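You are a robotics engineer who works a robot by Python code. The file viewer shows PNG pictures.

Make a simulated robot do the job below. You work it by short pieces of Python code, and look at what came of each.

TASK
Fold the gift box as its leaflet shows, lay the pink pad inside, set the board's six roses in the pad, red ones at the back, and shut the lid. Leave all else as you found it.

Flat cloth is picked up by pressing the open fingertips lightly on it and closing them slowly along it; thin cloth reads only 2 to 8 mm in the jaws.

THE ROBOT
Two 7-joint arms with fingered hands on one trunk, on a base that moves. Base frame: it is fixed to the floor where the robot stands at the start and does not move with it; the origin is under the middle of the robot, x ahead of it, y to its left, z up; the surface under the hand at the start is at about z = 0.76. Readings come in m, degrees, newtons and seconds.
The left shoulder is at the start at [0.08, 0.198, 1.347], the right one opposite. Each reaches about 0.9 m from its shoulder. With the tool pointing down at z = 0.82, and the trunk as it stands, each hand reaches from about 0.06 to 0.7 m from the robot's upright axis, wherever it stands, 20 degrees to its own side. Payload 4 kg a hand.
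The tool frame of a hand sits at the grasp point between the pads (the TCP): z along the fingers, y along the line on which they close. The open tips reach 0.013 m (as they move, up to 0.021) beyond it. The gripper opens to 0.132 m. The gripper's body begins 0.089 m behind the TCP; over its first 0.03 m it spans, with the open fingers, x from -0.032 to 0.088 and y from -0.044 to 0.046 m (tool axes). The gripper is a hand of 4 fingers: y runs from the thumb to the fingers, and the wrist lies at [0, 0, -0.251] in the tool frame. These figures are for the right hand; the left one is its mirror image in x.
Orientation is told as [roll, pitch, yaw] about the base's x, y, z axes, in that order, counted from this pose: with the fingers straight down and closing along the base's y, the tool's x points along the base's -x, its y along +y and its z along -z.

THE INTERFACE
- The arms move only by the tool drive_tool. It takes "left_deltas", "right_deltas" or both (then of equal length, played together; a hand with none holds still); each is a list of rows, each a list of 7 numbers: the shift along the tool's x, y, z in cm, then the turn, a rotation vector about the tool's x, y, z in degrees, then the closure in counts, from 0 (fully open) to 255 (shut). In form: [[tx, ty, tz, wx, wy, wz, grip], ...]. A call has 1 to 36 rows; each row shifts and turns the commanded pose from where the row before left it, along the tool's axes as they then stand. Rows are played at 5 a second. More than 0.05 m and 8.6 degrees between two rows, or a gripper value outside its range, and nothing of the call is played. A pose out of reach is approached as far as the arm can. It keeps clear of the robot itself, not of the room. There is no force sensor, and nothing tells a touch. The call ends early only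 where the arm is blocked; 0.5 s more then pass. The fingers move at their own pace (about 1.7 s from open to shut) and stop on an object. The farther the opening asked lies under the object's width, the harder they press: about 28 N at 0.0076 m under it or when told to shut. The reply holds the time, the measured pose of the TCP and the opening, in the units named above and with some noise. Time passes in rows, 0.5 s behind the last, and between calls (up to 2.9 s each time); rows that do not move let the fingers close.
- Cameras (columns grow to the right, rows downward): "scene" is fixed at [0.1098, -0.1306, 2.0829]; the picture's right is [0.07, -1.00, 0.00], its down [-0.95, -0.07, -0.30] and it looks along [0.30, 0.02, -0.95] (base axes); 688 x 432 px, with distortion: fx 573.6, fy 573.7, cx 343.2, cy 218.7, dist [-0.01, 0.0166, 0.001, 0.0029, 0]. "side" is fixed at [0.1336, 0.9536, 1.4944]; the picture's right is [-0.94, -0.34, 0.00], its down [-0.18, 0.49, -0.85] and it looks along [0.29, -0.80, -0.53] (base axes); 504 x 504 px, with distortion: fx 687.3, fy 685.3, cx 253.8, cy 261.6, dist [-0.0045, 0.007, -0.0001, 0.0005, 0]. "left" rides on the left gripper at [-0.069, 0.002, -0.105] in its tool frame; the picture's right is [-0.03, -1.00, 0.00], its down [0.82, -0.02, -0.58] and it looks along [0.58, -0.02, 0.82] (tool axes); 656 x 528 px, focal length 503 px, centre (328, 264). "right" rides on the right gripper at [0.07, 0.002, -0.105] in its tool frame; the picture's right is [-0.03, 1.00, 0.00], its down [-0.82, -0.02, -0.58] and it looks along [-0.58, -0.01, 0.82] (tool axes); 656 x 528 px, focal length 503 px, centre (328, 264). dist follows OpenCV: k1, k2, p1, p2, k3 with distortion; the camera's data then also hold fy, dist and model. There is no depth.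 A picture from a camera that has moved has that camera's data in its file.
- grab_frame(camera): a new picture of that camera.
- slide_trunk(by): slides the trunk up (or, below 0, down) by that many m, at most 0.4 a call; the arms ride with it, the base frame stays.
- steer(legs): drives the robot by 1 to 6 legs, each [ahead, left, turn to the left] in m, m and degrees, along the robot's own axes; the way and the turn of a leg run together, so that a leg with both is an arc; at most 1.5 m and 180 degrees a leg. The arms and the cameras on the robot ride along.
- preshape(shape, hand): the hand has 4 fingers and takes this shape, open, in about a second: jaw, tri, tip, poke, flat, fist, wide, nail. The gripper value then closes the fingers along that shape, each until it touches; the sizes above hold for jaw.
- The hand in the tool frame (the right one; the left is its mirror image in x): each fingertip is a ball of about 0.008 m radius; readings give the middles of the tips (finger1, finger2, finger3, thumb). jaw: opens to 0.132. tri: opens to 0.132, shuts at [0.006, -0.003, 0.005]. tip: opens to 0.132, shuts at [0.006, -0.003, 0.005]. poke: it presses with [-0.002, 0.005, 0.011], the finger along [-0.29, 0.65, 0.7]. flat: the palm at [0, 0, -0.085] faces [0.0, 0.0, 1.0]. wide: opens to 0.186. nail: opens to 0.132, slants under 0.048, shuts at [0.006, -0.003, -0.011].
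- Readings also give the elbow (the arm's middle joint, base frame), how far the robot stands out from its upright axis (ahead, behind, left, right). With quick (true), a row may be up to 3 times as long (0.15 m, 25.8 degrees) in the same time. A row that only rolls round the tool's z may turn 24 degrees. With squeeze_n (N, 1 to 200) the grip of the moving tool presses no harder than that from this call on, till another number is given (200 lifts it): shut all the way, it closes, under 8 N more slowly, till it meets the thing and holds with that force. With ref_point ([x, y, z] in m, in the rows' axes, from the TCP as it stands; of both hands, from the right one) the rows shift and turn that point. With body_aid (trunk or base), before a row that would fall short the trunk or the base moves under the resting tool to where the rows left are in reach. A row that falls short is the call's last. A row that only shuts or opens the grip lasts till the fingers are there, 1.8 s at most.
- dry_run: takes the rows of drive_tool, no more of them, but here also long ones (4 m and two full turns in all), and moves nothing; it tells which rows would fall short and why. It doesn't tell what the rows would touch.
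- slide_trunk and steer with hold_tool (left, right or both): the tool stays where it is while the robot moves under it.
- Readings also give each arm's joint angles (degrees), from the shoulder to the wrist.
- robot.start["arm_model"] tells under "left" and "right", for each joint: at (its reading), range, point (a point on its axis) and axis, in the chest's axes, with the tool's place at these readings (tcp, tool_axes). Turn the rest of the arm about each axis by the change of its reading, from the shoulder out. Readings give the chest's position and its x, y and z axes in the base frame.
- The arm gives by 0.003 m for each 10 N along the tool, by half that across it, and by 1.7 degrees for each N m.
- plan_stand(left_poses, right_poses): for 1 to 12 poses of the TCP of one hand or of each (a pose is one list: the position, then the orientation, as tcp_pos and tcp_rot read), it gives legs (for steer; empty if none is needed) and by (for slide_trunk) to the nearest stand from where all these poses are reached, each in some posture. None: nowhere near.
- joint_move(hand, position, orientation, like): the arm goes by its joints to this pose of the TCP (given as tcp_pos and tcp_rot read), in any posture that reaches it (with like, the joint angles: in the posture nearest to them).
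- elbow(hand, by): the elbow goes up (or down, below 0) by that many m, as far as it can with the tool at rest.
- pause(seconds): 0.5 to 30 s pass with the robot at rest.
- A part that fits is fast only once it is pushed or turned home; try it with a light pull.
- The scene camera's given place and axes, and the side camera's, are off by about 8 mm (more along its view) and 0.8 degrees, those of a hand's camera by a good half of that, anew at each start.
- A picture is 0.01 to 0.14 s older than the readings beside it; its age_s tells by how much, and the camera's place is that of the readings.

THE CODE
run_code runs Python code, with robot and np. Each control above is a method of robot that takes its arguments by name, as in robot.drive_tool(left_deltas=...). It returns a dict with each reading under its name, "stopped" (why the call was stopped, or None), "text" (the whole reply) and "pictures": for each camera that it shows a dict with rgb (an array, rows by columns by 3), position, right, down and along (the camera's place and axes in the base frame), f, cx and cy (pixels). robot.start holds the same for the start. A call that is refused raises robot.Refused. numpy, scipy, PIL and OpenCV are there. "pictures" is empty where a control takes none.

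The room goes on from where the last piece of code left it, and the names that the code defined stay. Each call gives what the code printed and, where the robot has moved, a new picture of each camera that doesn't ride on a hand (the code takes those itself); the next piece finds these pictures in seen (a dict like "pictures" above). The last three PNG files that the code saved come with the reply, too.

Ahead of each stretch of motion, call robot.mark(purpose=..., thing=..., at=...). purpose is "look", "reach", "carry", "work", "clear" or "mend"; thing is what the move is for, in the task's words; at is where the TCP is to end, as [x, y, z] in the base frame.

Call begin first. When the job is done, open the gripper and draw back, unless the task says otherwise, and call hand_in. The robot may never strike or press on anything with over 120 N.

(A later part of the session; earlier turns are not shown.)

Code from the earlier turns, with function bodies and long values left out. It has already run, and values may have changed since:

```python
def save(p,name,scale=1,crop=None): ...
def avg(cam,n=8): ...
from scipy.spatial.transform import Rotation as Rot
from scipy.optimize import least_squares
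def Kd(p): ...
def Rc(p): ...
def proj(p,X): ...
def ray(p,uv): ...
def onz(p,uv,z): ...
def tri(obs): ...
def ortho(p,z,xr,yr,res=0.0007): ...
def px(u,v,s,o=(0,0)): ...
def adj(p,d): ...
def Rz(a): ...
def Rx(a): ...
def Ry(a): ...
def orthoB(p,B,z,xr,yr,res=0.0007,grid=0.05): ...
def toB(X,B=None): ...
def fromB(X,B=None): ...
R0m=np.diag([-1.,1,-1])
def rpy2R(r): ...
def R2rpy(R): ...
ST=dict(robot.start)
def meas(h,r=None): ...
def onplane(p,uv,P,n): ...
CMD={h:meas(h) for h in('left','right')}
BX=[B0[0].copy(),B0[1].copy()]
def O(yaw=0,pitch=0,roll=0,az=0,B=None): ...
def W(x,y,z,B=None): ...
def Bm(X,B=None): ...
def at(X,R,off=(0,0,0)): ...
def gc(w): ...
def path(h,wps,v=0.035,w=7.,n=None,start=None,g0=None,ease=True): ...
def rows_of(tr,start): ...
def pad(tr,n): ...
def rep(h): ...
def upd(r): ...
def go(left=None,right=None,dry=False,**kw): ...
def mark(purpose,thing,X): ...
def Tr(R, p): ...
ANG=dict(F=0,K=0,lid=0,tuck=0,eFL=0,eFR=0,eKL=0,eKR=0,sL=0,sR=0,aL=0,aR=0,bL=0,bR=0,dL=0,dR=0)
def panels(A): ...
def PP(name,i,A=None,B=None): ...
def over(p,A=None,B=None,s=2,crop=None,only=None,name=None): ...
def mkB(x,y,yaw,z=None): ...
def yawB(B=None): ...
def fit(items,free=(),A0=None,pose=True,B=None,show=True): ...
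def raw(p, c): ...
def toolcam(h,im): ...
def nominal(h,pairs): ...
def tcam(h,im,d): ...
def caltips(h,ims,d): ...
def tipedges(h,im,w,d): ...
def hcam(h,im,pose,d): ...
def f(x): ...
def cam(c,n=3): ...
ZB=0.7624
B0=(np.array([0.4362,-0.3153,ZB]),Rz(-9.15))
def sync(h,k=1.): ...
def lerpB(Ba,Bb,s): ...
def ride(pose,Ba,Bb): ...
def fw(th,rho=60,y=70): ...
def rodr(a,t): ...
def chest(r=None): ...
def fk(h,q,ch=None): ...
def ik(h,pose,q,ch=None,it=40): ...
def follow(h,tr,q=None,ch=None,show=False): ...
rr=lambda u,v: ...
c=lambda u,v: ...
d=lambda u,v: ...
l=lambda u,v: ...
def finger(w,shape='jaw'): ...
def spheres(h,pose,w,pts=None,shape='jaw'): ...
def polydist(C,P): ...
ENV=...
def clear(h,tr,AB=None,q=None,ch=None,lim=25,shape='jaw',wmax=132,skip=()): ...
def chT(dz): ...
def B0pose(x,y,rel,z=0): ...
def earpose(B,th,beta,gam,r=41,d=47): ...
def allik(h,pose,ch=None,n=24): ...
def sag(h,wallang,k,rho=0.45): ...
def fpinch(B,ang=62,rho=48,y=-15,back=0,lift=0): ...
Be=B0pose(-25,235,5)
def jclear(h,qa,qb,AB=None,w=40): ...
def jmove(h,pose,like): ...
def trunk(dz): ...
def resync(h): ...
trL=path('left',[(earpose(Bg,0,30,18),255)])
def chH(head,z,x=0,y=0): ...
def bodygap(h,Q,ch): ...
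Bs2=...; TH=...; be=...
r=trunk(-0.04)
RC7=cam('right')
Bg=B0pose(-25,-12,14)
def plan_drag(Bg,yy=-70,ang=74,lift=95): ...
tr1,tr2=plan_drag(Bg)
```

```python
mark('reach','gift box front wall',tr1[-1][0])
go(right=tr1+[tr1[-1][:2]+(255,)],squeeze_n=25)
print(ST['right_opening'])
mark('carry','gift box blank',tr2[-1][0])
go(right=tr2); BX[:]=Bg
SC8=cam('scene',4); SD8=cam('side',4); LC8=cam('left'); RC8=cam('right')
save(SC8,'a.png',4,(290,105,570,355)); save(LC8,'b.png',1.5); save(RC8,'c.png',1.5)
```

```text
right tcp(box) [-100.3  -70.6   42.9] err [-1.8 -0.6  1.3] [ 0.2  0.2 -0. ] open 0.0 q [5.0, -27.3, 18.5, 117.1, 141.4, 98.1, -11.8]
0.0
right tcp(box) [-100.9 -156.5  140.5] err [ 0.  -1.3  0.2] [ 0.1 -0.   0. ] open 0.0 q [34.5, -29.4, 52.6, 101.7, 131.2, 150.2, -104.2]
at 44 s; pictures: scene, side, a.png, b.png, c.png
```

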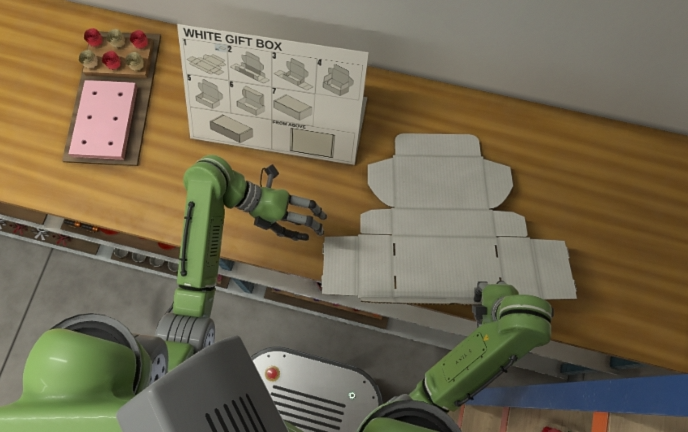

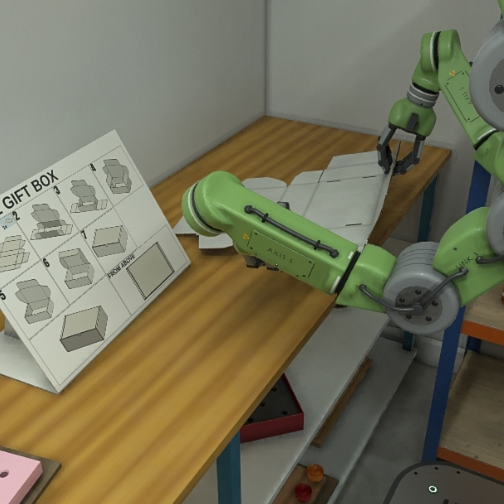

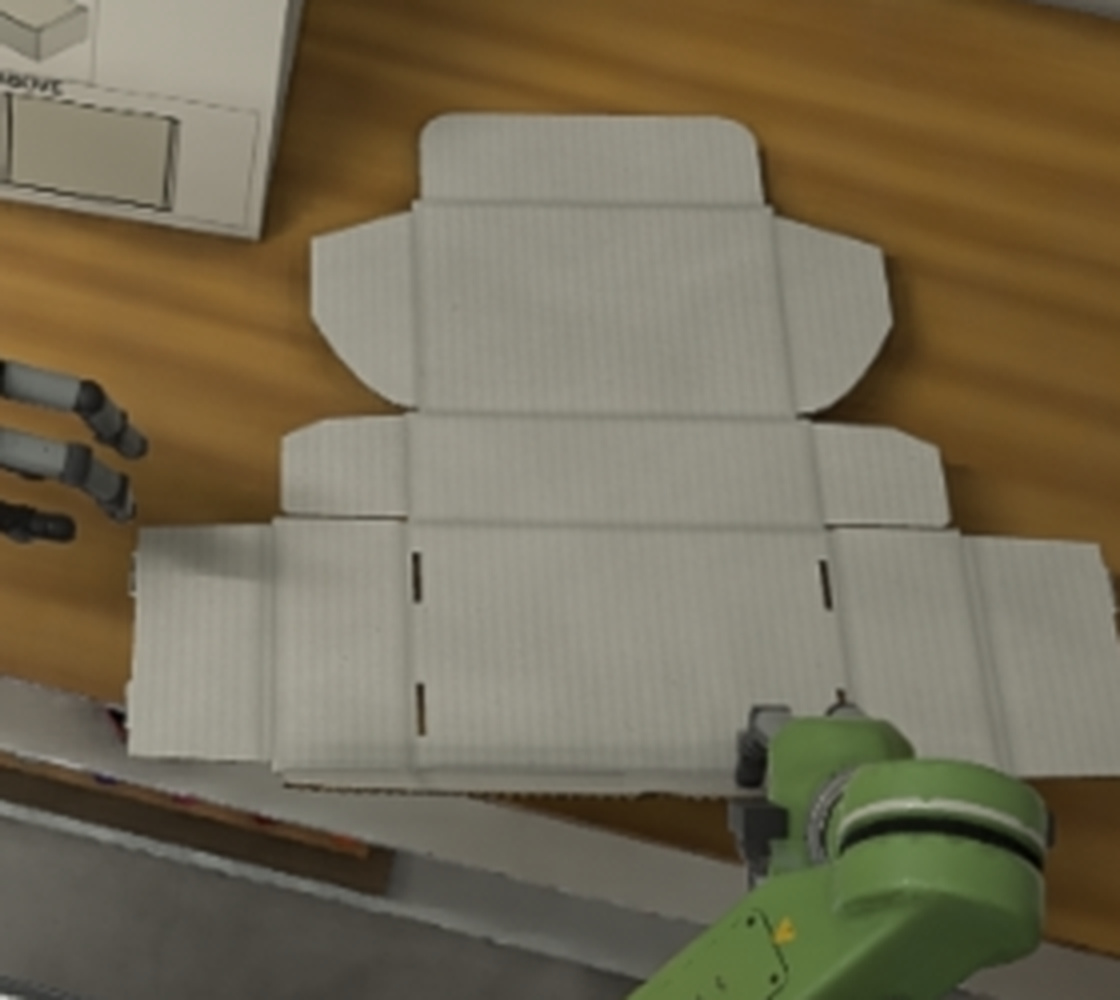

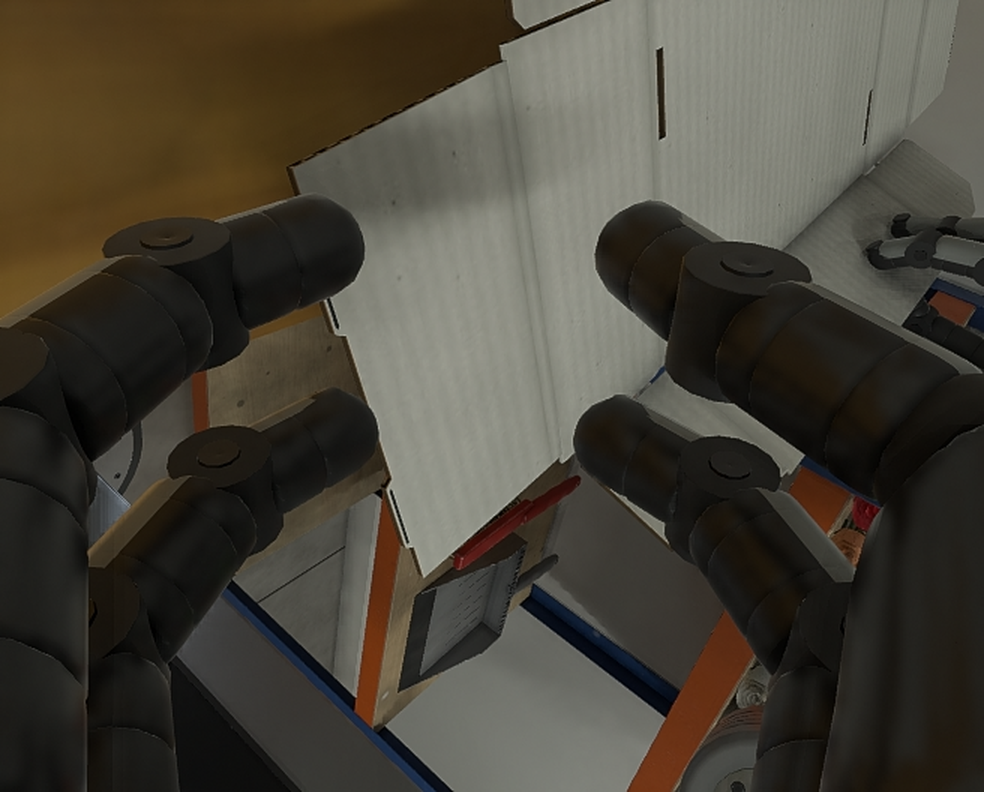

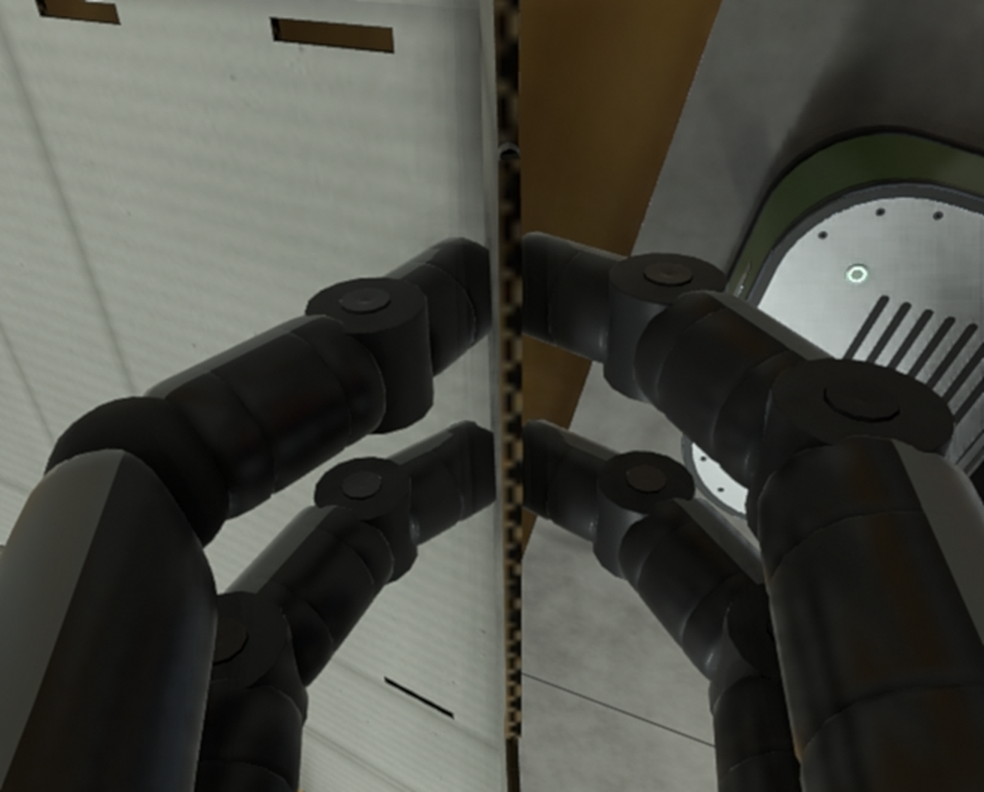

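```python
def fit6(items,free,A0,B):
    def un(x):
        A=dict(A0); A.update(zip(free,x[6:])); return [B[0]+x[:3]/1000,B[1]@Rot.from_euler('xyz',x[3:6],degrees=True).as_matrix()],A
    def f(x):
        Bq,A=un(x); Pn=panels(A); r=[]
        for c,uv,k,i in items:
            P=fromB(Pn[k]/1000,Bq)
            if isinstance(i,tuple):
                n=np.cross(P[i[0]]-c['position'],P[i[1]]-c['position']); n/=np.linalg.norm(n); r.append([ray(c,uv)@n*c['f'],0])
            else: r.append(proj(c,P.mean(0) if i is None else P[i])-uv)
        return np.ravel(r)
    s=least_squares(f,np.r_[np.zeros(6),[A0[k] for k in free]],loss='soft_l1',f_scale=1.5); Bq,A=un(s.x)
    print(np.round(s.x[:6],1),{k:round(A[k],1) for k in free},np.round(np.linalg.norm(s.fun.reshape(-1,2),axis=1),1)); return Bq,A
c=lambda u,v:(SC8,px(u,v,4,(290,105))); rr=lambda u,v:(RC8,px(u,v,1.5)); l=lambda u,v:(LC8,px(u,v,1.5))
it=[c(138,529)+('bL',2),c(128,755)+('bL',3),c(1099,546)+('bR',2),c(311,239)+('dL',5),c(883,248)+('dR',5),c(416,577)+('slotL1',None),c(421,709)+('slotL-1',None),c(825,584)+('slotR1',None),c(282,439)+('eKL',3),c(939,448)+('eKR',3),c(414,411)+('dL',0),c(800,415)+('dR',0),c(413,202)+('lid',2),
 l(294,168)+('bL',2),l(425,574)+('bL',3),l(500,46)+('sL',2),l(661,93)+('slotL1',None),l(868,117)+('slotR-1',None),l(521,28)+('eKL',1),l(513,14)+('eKL',2),rr(333,35)+('slotR-1',None),rr(419,698)+('slotL-1',None),(SD8,np.array([198.5,247.5]),'dL',5)]
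Bt,At=fit6(it[:-1],('K','lid','sL','sR','eKL'),dict(ANG,K=5,lid=4,F=58),[Bg[0]+[0,0,.07],Bg[1]@Ry(18)])
for k in('floor','eKL','sL','bL','dL','lid','tuck'): print(k,Bm(fromB(panels(At)[k]/1000,Bt)).tolist())
over(SD8,At,Bt,s=4,crop=(160,130,430,300),name='a.png');
```

```text
[-2.1 -3.1  7.2  0.1 -3.3 -0.7] {'K': np.float64(2.5), 'lid': np.float64(1.3), 'sL': np.float64(-0.1), 'sR': np.float64(-0.4), 'eKL': np.float64(-0.3)} [0.5 0.4 0.5 0.2 0.6 0.3 0.1 0.4 0.5 0.2 1.  0.6 0.3 1.3 3.  3.4 1.7 2.2
 1.2 3.7 1.1 1.9]
floor [[-77.3, -122.5, 96.6], [69.7, -124.3, 58.1], [72.5, 116.7, 57.9], [-74.5, 118.5, 96.4]]
eKL [[75.9, 114.7, 57.1], [76.6, 182.2, 56.7], [80.1, 186.1, 55.9], [127.5, 185.6, 45.7], [139.9, 160.4, 43.1], [142.4, 113.9, 42.8]]
sL [[-76.4, 118.5, 96.9], [74.5, 116.7, 57.3], [75.3, 190.7, 57.1], [-75.6, 192.5, 96.7]]
bL [[-71.2, 198.4, 95.5], [71.0, 196.7, 58.2], [68.9, 267.8, 58.8], [-67.5, 269.4, 94.5]]
dL [[146.2, 106.4, 42.0], [150.7, 119.3, 41.1], [162.7, 135.2, 38.9], [184.5, 152.9, 34.7], [209.3, 167.6, 30.0], [263.3, 167.0, 19.7], [284.2, 104.7, 15.6]]
lid [[142.1, -115.6, 42.5], [144.7, 106.4, 42.3], [291.0, 104.6, 14.3], [288.5, -117.3, 14.5]]
tuck [[288.5, -111.3, 14.5], [291.0, 98.6, 14.3], [341.1, 98.0, 4.7], [352.8, 92.9, 2.4], [357.6, 80.9, 1.5], [355.5, -95.1, 1.7], [350.5, -107.1, 2.7], [338.6, -111.9, 4.9]]
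at 44 s; pictures: a.png
```

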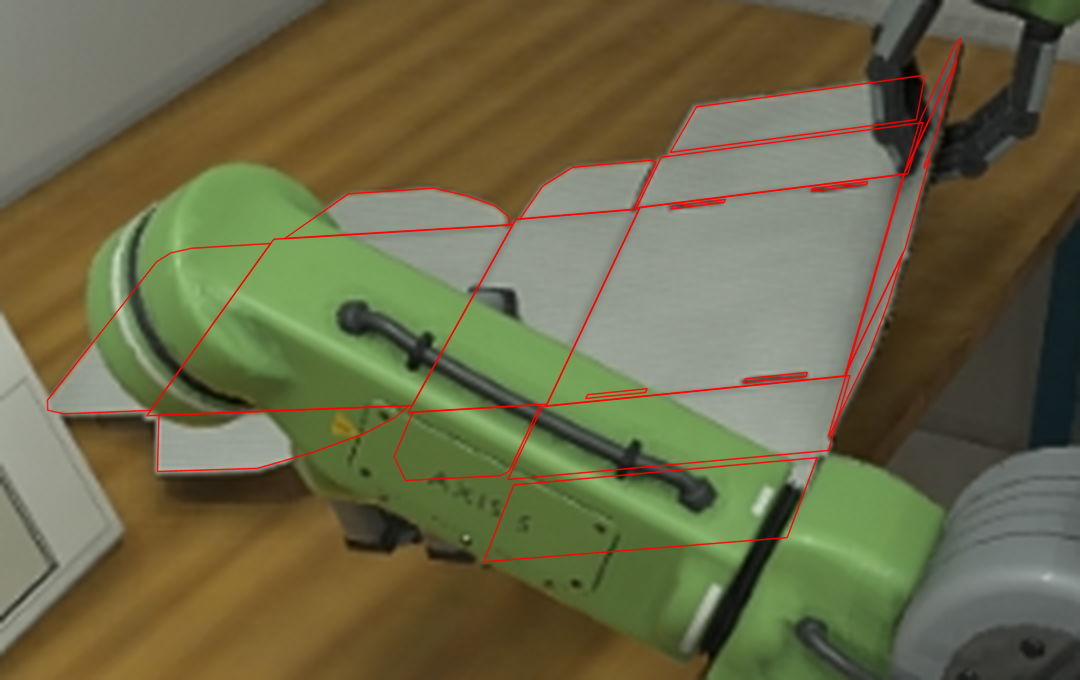

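```python
def ptf(A):
    zc=-0.8; T={}
    T['floor']=np.eye(4); T['F']=Tr(Ry(A['F']),(-76,0,zc)); T['K']=Tr(Ry(-A['K']),(76,0,zc)); T['lid']=T['K']@Tr(Ry(-A['lid']),(150,0,zc)); T['tuck']=T['lid']@Tr(Ry(-A['tuck']),(299,0,zc))
    for s,n in((1,'L'),(-1,'R')):
        T['eF'+n]=T['F']@Tr(Rx(s*A['eF'+n]),(0,s*118.5,zc)); T['eK'+n]=T['K']@Tr(Rx(s*A['eK'+n]),(0,s*118.5,zc))
        T['s'+n]=Tr(Rx(s*A['s'+n]),(0,s*120.5,zc)); T['a'+n]=T['s'+n]@Tr(Rx(s*A['a'+n]),(0,s*194.5,zc)); T['b'+n]=T['a'+n]@Tr(Rx(s*A['b'+n]),(0,s*200.5,zc))
        T['d'+n]=T['lid']@Tr(Rx(s*A['d'+n]),(0,s*111,zc))
    return T
def PF(k,A,B):  # world frame of panel k (flat-blank coordinates)
    T=ptf(A)[k]; return [fromB(T[:3,3]/1000,B),B[1]@T[:3,:3]]
GAM=16
def earp(A,B,d=47,extra=0,r=40):
    F_=PF('eKL',A,B); return W(76+r,118.5+d,-0.8,F_),F_[1]@Rx(extra)@Rz(-GAM)@Rx(-90)@R0m
Ap=dict(At,eKL=0); e0=earp(Ap,Bt,extra=14)
back=lambda P_,mm:(P_[0]-P_[1][:,2]*mm/1000,P_[1])
p1=back(e0,72); p1=(p1[0]+[0,0,.022],p1[1])
trL=path('left',[(p1,gc(46)),(back(e0,42),gc(46),0.015)],v=0.025)
trL2=path('left',[(e0,gc(40),0.014)],start=trL[-1][:2],g0=gc(46))
clear('left',trL+trL2,(At,Bt),lim=30)
r=go(left=trL+trL2,dry=True)
if 'every row' in r['text']:
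    mark('reach','gift box back ear',e0[0]); go(left=trL)
    LC9=cam('left'); over(LC9,At,Bt,s=1.5,name='a.png')
```

```text
left maxerr 0.1 at 3 margins [98. 57. 27. 26. 45. 31. 15.] end [  -2.   33.    1.   28.  114. -107.  112.] maxstep 11.0
   {'table/fing': (-5, 13), 'table/tip': (10, 13), 'eKL/fing': (12, 13), 'eKL/tip': (15, 12), 'table/body': (18, 13), 'sL/fing': (24, 13), 'sL/tip': (25, 13), 'bL/tip': (28, 2), 'bL/fing': (28, 12)}
dry 14 every row is in reach
left fingertips at the last pose, as now bent (base frame): [[0.519, -0.156, 0.78], [0.485, -0.148, 0.789], [0.496, -0.16, 0.839], [0.53, -0.167, 0.829]]
left tcp(box) [126.7 199.3  55.3] err [ 0.9 -1.  -0.4] [-0.   0.1 -0.1] open 0.0449 q [2.7, 32.0, 3.2, 28.6, 115.2, -113.8, 116.1]
at 46 s; pictures: scene, side, a.png
```

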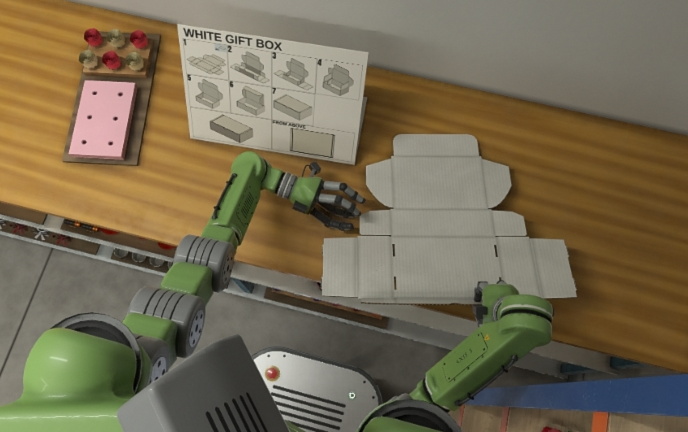

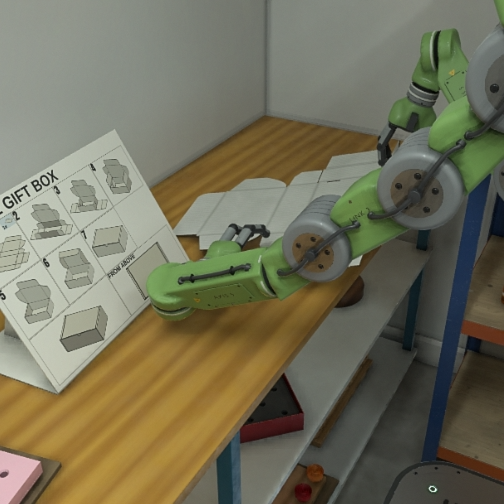

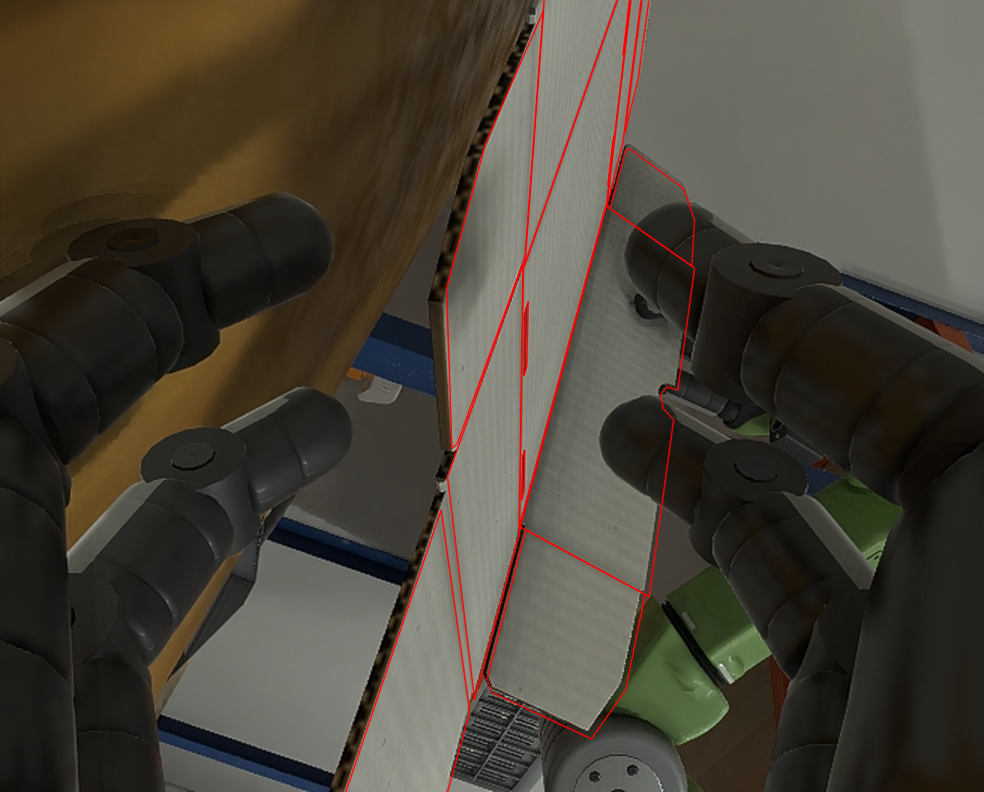

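```python
e1=earp(dict(Ap,eKL=4),Bt,extra=15); e2=earp(dict(Ap,eKL=17),Bt,extra=0)
trL=path('left',[(back(e1,22),gc(32),0.012),(e1,gc(26),0.012)])
trL+= [earp(dict(Ap,eKL=b),Bt,extra=x)+(g_,) for b,x,g_ in((8,10,gc(17)),(13,5,gc(8)),(17,0,gc(3)))]
clear('left',trL,(At,Bt),lim=12)
# two-handed lowering and fold
fc=fromB([-0.076,0,0],Bt); yaw0=np.degrees(np.arctan2(Bt[1][1,0],Bt[1][0,0])); tilt0=np.degrees(-np.arcsin(Bt[1][2,0])); h0=fc[2]-ZB
Bflat=mkB(*(fc[:2]+Rz(yaw0)[:2,0]*0.076),yaw0); print(Bm(Bflat[0],B0),yaw0,tilt0,h0)
A0=dict(Ap,F=74-tilt0,eKL=17); F0=PF('F',A0,Bt); relR=(F0[1].T@(CMD['right'][0]-F0[0]),F0[1].T@CMD['right'][1])
def tiltB(B,h,a):
    R=B[1]@Ry(a); return [fromB([-0.076,0,0],B)+[0,0,h]+R[:,0]*0.076,R]
sm=lambda k:(lambda k:k*k*(3-2*k))(np.clip(k,0,1))
Be=B0pose(-25,235,3); AB=[]
for s_ in np.linspace(0,1,11)[1:]:
    k=sm(s_); AB.append((dict(A0,F=A0['F']+(72-A0['F'])*k,K=2.5+20*s_*s_,eKL=17+13*k,lid=0,sL=0,sR=0),tiltB(Bflat,h0*(1-k),tilt0*(1-k))))
for t in np.linspace(22.5,120,17)[1:]:
    k=sm((t-55)/65); AB.append((dict(AB[9][0],K=t,F=72-8*k,eKL=np.interp(t,[22,60,120],[30,15,-2])),lerpB(Bflat,Be,k)))
def Rfrom(A,B): F_=PF('F',A,B); return F_[0]+F_[1]@relR[0],F_[1]@relR[1]
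TL=[earp(A,B)+(255,) for A,B in AB]; TR_=[Rfrom(A,B)+(255,) for A,B in AB]
q=follow('left',trL)[0][-1]
clear('left',TL,AB,q,lim=15,skip=('eKL',)); Q=clear('right',TR_,AB,lim=40,skip=('F',)); print(bodygap('right',Q,chest()))
print([round(min(polydist(fromB(np.concatenate([np.linspace(P[i-1],P[i],12) for i in range(len(P))])/1000,B),ENV['leaflet']).min() for P in panels(A).values())*1000) for A,B in AB])
go(left=trL+TL,right=[CMD['right']+(255,)]*len(trL)+TR_,dry=True);
```

```text
left maxerr 0.1 at 3 margins [104.  93.  31.  29.  50.  51.  50.] end [  -3.   27.    8.   34.  112. -108.  120.] maxstep 3.0
   {'eKL/tip': (-8, 7), 'eKL/fing': (-7, 6), 'table/fing': (3, 0), 'sL/tip': (11, 7)}
[-24.2 -14.8   0. ] 4.168603918913125 14.686783181623083 0.0965182241634649
left maxerr 0.1 at 25 margins [79. 63. 27. 33. 48. 35. 52.] end [  28.   20.    1.   52.  116. -129.   -7.] maxstep 9.0
   {'bL/fing': (3, 25), 'table/fing': (5, 25), 'sL/tip': (6, 25), 'table/tip': (8, 25), 'sL/fing': (10, 25), 'bL/body': (13, 25), 'table/body': (15, 25)}
right maxerr 0.1 at 21 margins [72. 37. 32. 16. 12. 15. 69.] end [-33. -25.   6. 128. 135. 104.  -6.] maxstep 13.0
   {'eFR/fing': (23, 0), 'eFR/tip': (25, 25), 'table/tip': (27, 22), 'floor/tip': (33, 0)}
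[107. 109. 111. 113. 115. 116. 117. 119. 122. 124. 126. 128. 130. 131.
 132. 133. 130. 126. 124. 117. 120. 136. 155. 169. 175. 178.]
[32, 32, 31, 31, 31, 32, 35, 40, 46, 55, 70, 87, 105, 125, 145, 164, 175, 177, 169, 160, 153, 148, 143, 138, 134, 133]
dry 35 right hand would fall short: row 30, 31, 32, 33, 34, 35 (row 30: the arm would meet the robot's body; short by 0.012 m and 1.0 degrees; another posture of the arm reaches the last pose; with body_aid the robot looks for a place from which the rows are in reach)
left fingertips at the last pose, as now bent (base frame): [[0.542, 0.066, 0.825], [0.561, 0.073, 0.795], [0.509, 0.082, 0.765], [0.489, 0.074, 0.794]]
right fingertips at the last pose, as now bent (base frame): [[0.34, -0.154, 0.796], [0.342, -0.118, 0.797], [0.354, -0.12, 0.802], [0.35, -0.155, 0.802]]
at 46 s; pictures: scene, side
```

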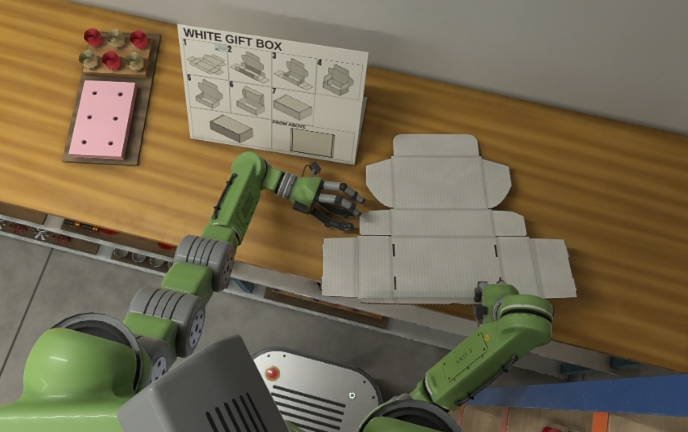

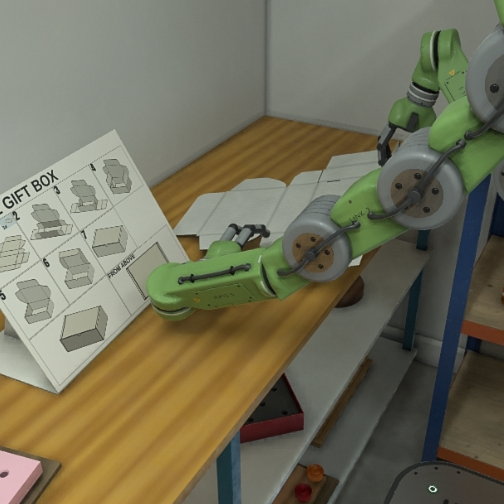

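```python
mark('reach','gift box back ear',trL[-1][0])
go(left=trL+[trL[-1][:2]+(255,)],squeeze_n=30)
print(ST['left_opening'])
mark('work','gift box back wall',TL[15][0])
go(left=TL[:16],right=TR_[:16])
A,B=AB[15]; print(A['K'])
SC9=cam('scene'); over(SC9,A,B,s=4,crop=(290,105,580,355),name='a.png'); LC9=cam('left'); over(LC9,A,B,s=1.5,name='b.png'); SD9=cam('side'); over(SD9,A,B,s=4,crop=(160,90,430,300),name='c.png');
```

```text
left tcp(box) [116.7 158.7  60.9] err [ 1.9 -0.5 -1.1] [-0.  -0.1  0.1] open 0.0082 q [-2.9, 26.9, 8.2, 34.3, 111.4, -107.5, 120.1]
0.0082
left tcp(box) [ 90.6 161.7  41.6] err [ 1.7 -0.7  1.7] [0.1 0.  0.2] open 0.0076 q [-7.8, -4.3, 14.5, 74.7, 89.5, -75.5, 58.6]
right tcp(box) [-92.3 -69.6  44.1] err [-2.2 -2.5  0.9] [-0.1 -0.   0.2] open 0.0 q [35.6, -25.3, 31.2, 105.0, 151.7, 122.1, -88.5]
59.0625
at 52 s; pictures: scene, side, a.png, b.png, c.png
```

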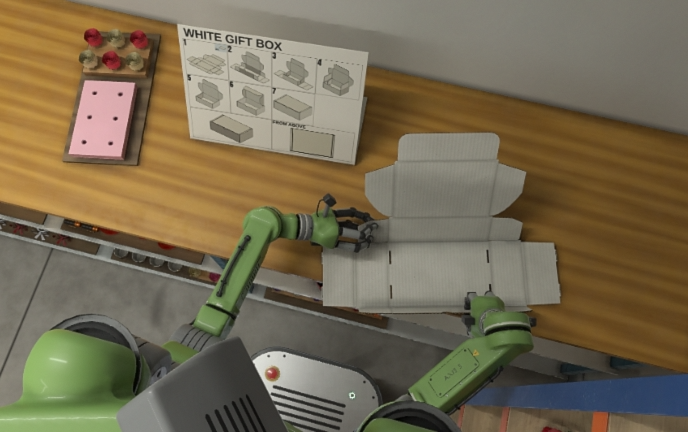

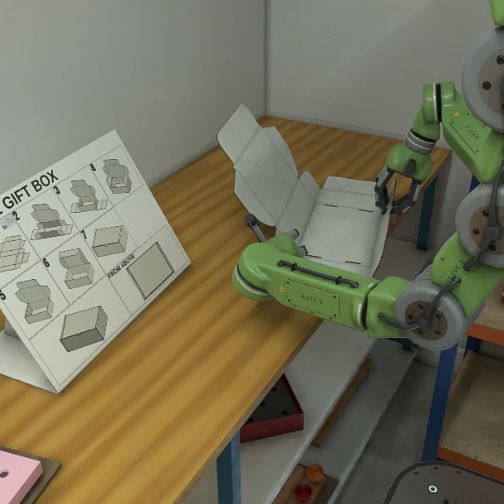

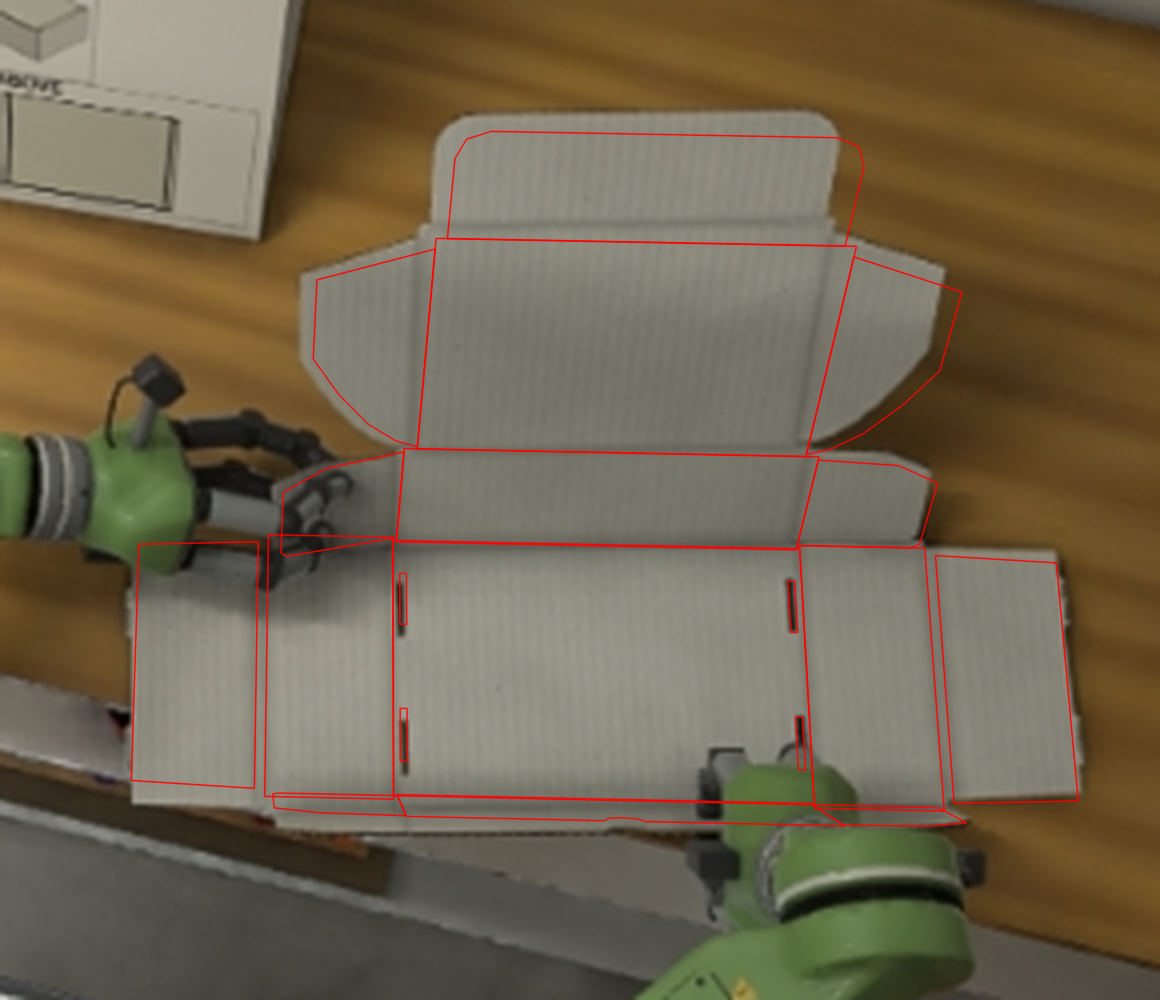

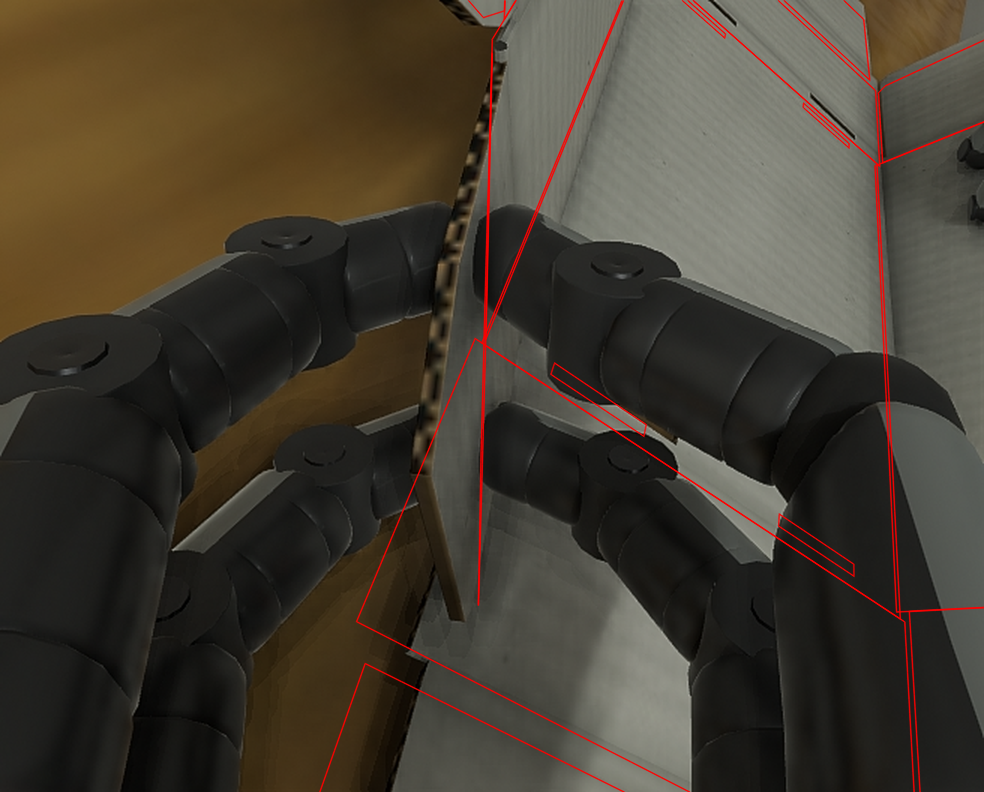

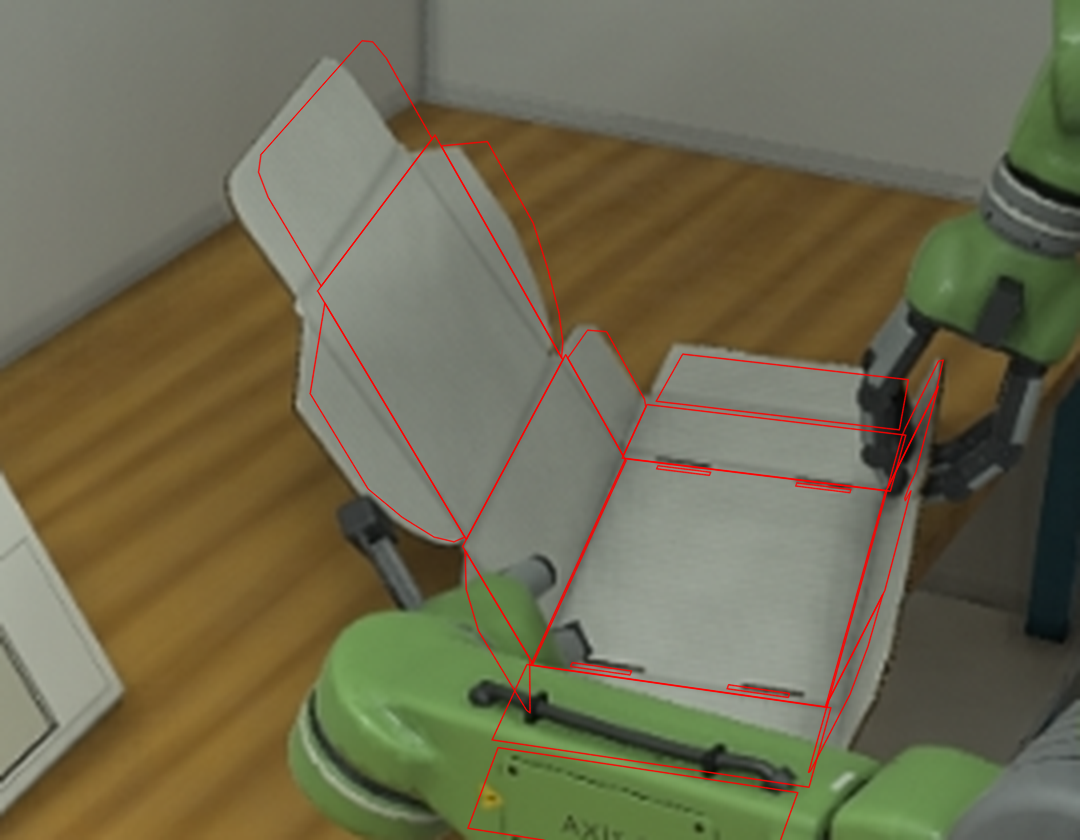

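```python
A1,B1=AB[15]
def slide(cx,cy,rel,Fm,Fe,Ke=122):
    Be=B0pose(cx,cy,rel); out=[]
    for s_ in np.linspace(0,1,17)[1:]:
        k=sm(s_/0.85); t=A1['K']+(Ke-A1['K'])*s_
        out.append((dict(A1,K=t,F=np.interp(s_,[0,.3,.7,1],[A1['F'],Fm,Fm,Fe]),eKL=np.interp(t,[59,122],[15,-2])),lerpB(B1,Be,k)))
    return out
for a in[(0,235,2,78,72),(15,235,0,78,72)]:
    AB2=slide(*a); TL=[earp(A,B)+(255,) for A,B in AB2]; TR_=[Rfrom(A,B)+(255,) for A,B in AB2]
    clear('left',TL,AB2,lim=25,skip=('eKL',)); Q=clear('right',TR_,AB2,lim=40,skip=('F',))
    r=go(left=TL,right=TR_,dry=True)
    if 'every row' in r['text']: break
```

```text
left maxerr 0.0 at 15 margins [ 81.  63.  23.  37.  51.  40. 120.] end [  26.   30.   -3.   41.  113. -124.  -16.] maxstep 6.0
   {'bL/fing': (2, 15), 'table/fing': (3, 15), 'sL/tip': (6, 15), 'table/tip': (8, 15), 'sL/fing': (9, 15), 'bL/body': (12, 15), 'table/body': (13, 15), 'bL/tip': (18, 15)}
right maxerr 0.0 at 6 margins [74. 39. 50. 35. 14. 37. 85.] end [-26. -24.  24. 112. 134. 117. -18.] maxstep 7.0
   {'eFR/fing': (23, 0), 'eFR/tip': (25, 15), 'table/tip': (30, 15), 'floor/tip': (33, 0), 'tuck/wrist': (35, 15), 'tuck/body': (37, 15)}
dry 16 every row is in reach
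left fingertips at the last pose, as now bent (base frame): [[0.547, 0.066, 0.813], [0.566, 0.074, 0.784], [0.556, 0.076, 0.777], [0.537, 0.069, 0.808]]
right fingertips at the last pose, as now bent (base frame): [[0.368, -0.157, 0.799], [0.371, -0.121, 0.799], [0.382, -0.123, 0.804], [0.379, -0.159, 0.804]]
at 52 s; pictures: scene, side
```

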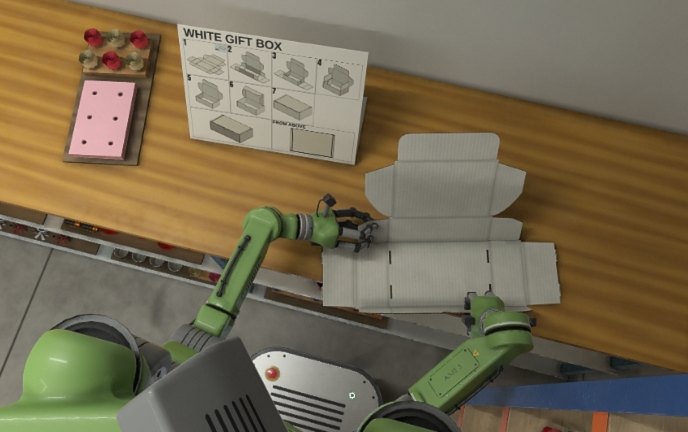

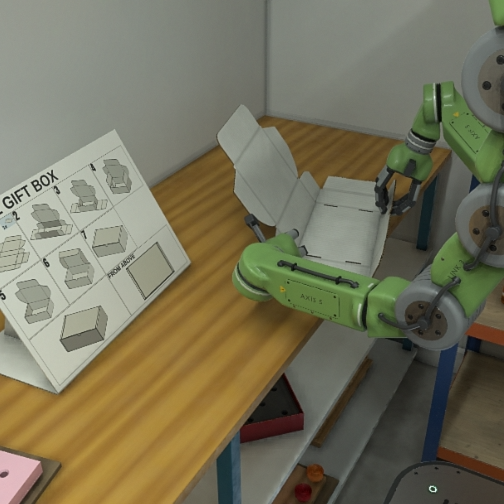

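```python
mark('work','gift box back wall',TL[14][0])
go(left=TL[:15],right=TR_[:15])
A,B=AB2[14]; print(A['K']); BX[:]=B
SC9=cam('scene'); over(SC9,A,B,s=4,crop=(190,125,480,355),name='a.png'); LC9=cam('left'); over(LC9,A,B,s=1.5,name='b.png'); SD9=cam('side'); over(SD9,A,B,s=3,crop=(100,70,460,400),name='c.png');
```

```text
left tcp(box) [174.4 382.6  36.7] err [-0.7 -0.9  1.8] [ 0.2 -0.   0. ] open 0.007 q [26.1, 28.6, -0.6, 40.7, 113.3, -124.3, -10.9]
right tcp(box) [-19.5 186.3  45.4] err [-2.4  0.9  1.8] [0.3 0.2 0.2] open 0.0 q [-25.7, -24.3, 25.8, 110.7, 133.3, 119.5, -19.6]
118.06640625
at 55 s; pictures: scene, side, a.png, b.png, c.png
```

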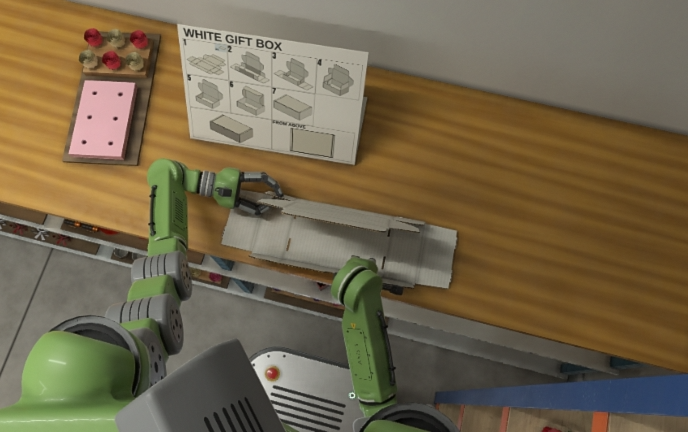

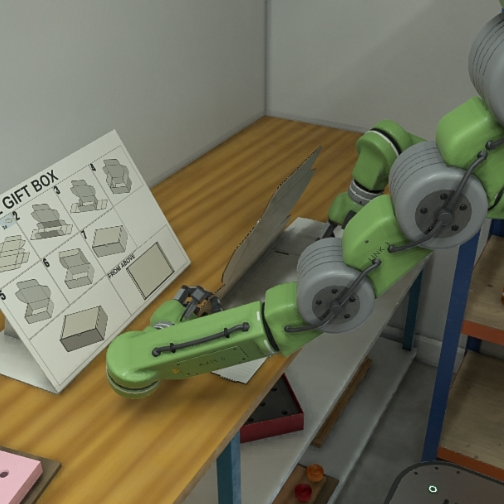

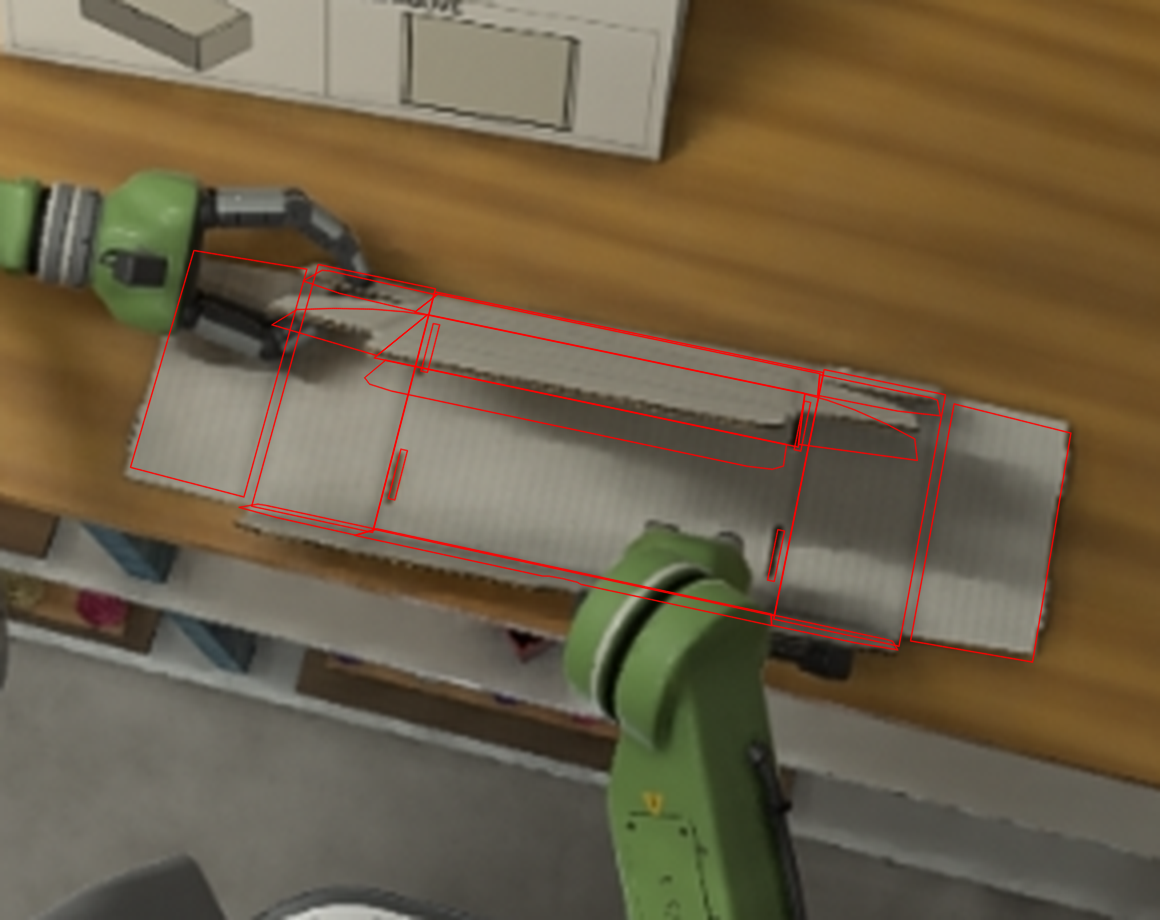

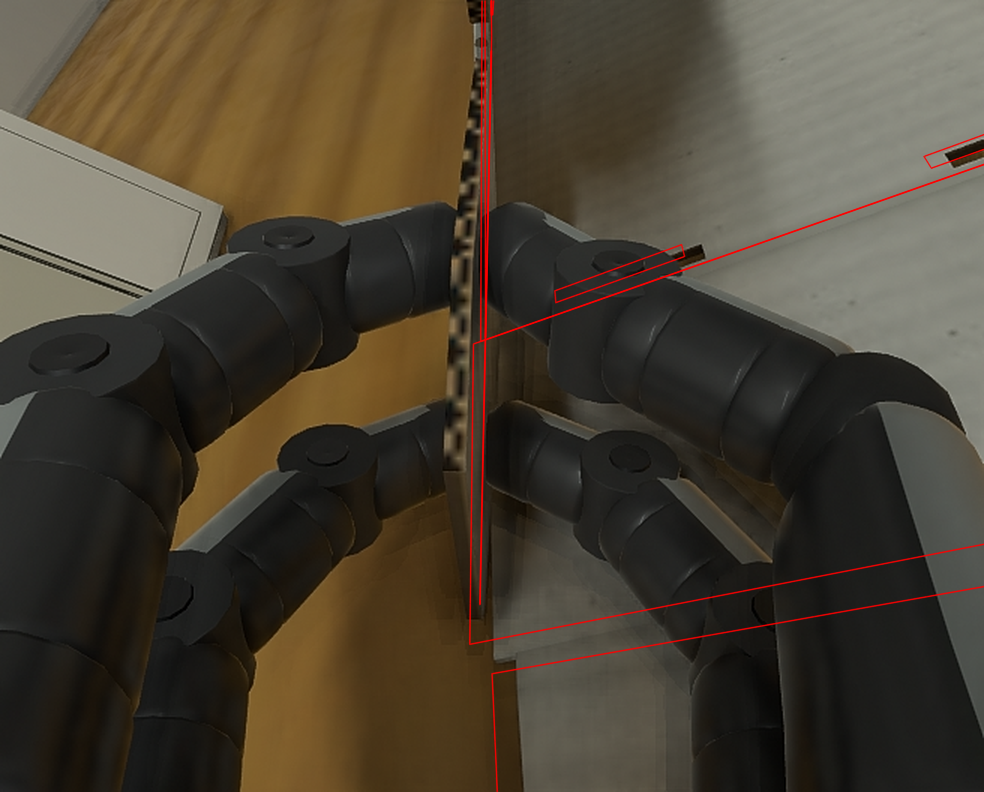

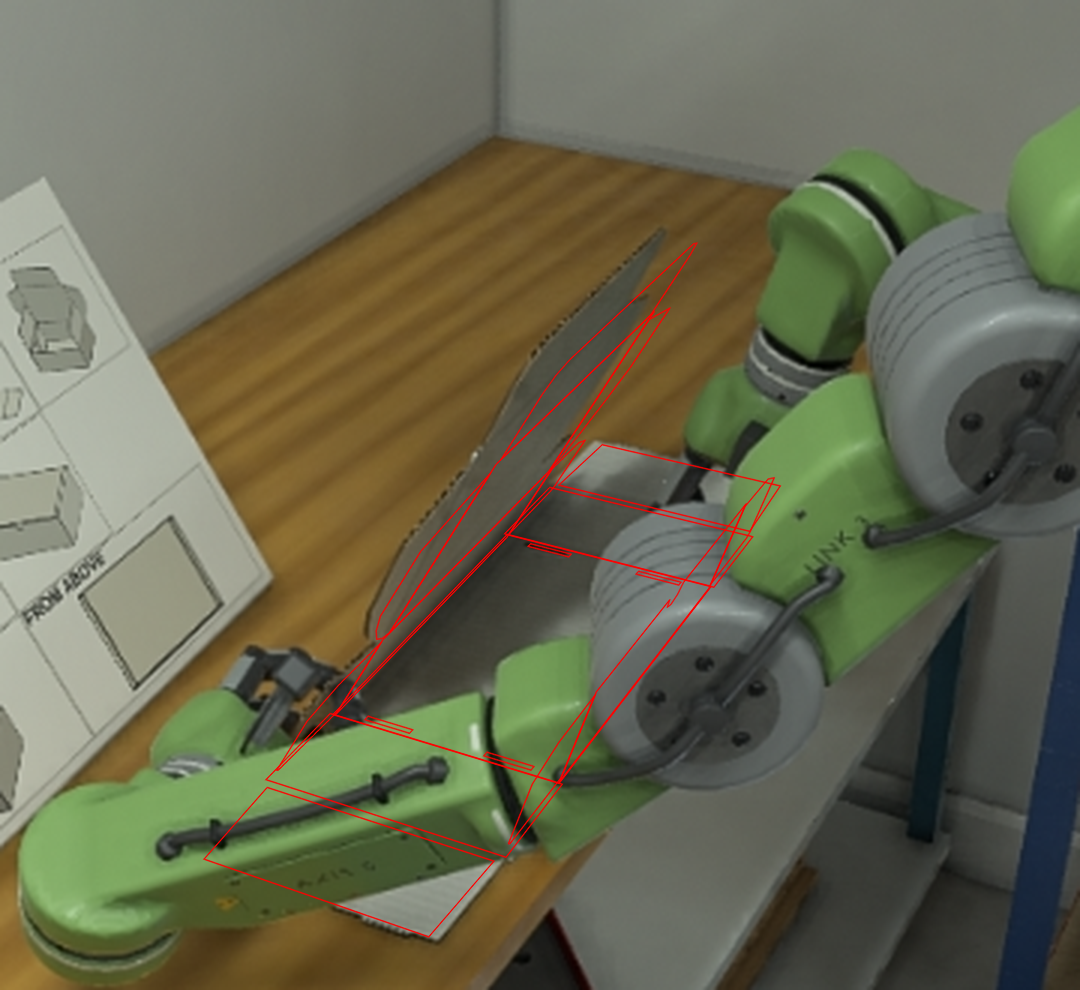

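```python
A2,B2=AB2[14]
trR=path('right',[(CMD['right'],gc(26)),(back(CMD['right'],48),gc(40),0.02),((W(-85,-170,125),O(yaw=90,pitch=-10)),gc(80)),((W(-25,-240,75),O(yaw=90,pitch=-2)),gc(108)),((W(0,-241,28),O(yaw=90)),gc(110),0.02)],g0=gc(2))
KK=[118]*2+list(118-(118-60)*sm(np.linspace(0,1,11)[1:]))
ABu=[(dict(A2,K=t,eKL=np.interp(t,[59,122],[15,-2]),F=62),B2) for t in KK]
TL=[earp(A,B)+(255,) for A,B in ABu]
eL=TL[-1][:2]; TL+=[eL+(gc(14),),eL+(gc(22),)]+path('left',[(back(eL,54),gc(20),0.018)],start=eL,g0=gc(22))
clear('left',TL,ABu,lim=25,skip=('eKL',)); clear('right',trR,ABu,lim=25)
r=go(left=TL,right=trR,dry=True)
```

```text
left maxerr 0.1 at 14 margins [ 78.  88.  24.  27.  51.  36. 122.] end [  29.   36.    6.   29.  108. -128.   50.] maxstep 9.0
   {'bL/fing': (4, 1), 'table/fing': (5, 0), 'sL/tip': (7, 2), 'table/tip': (8, 0), 'sL/fing': (10, 1), 'bL/body': (13, 0), 'table/body': (15, 0), 'bL/tip': (18, 0)}
right maxerr 0.1 at 2 margins [ 81.  36.  41.  33.  30.  15. 105.] end [  7.  -3.  36.  73. 131. 133. -58.] maxstep 13.0
   {'F/fing': (-10, 0), 'F/tip': (-7, 0), 'bR/tip': (15, 14), 'table/tip': (17, 14), 'eFR/fing': (22, 0), 'eFR/tip': (24, 0)}
dry 19 every row is in reach
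left fingertips at the last pose, as now bent (base frame): [[0.597, 0.111, 0.831], [0.579, 0.123, 0.803], [0.567, 0.122, 0.809], [0.588, 0.11, 0.838]]
right fingertips at the last pose, as now bent (base frame): [[0.434, -0.34, 0.785], [0.437, -0.304, 0.785], [0.45, -0.305, 0.785], [0.445, -0.341, 0.786]]
at 55 s; pictures: scene, side
```

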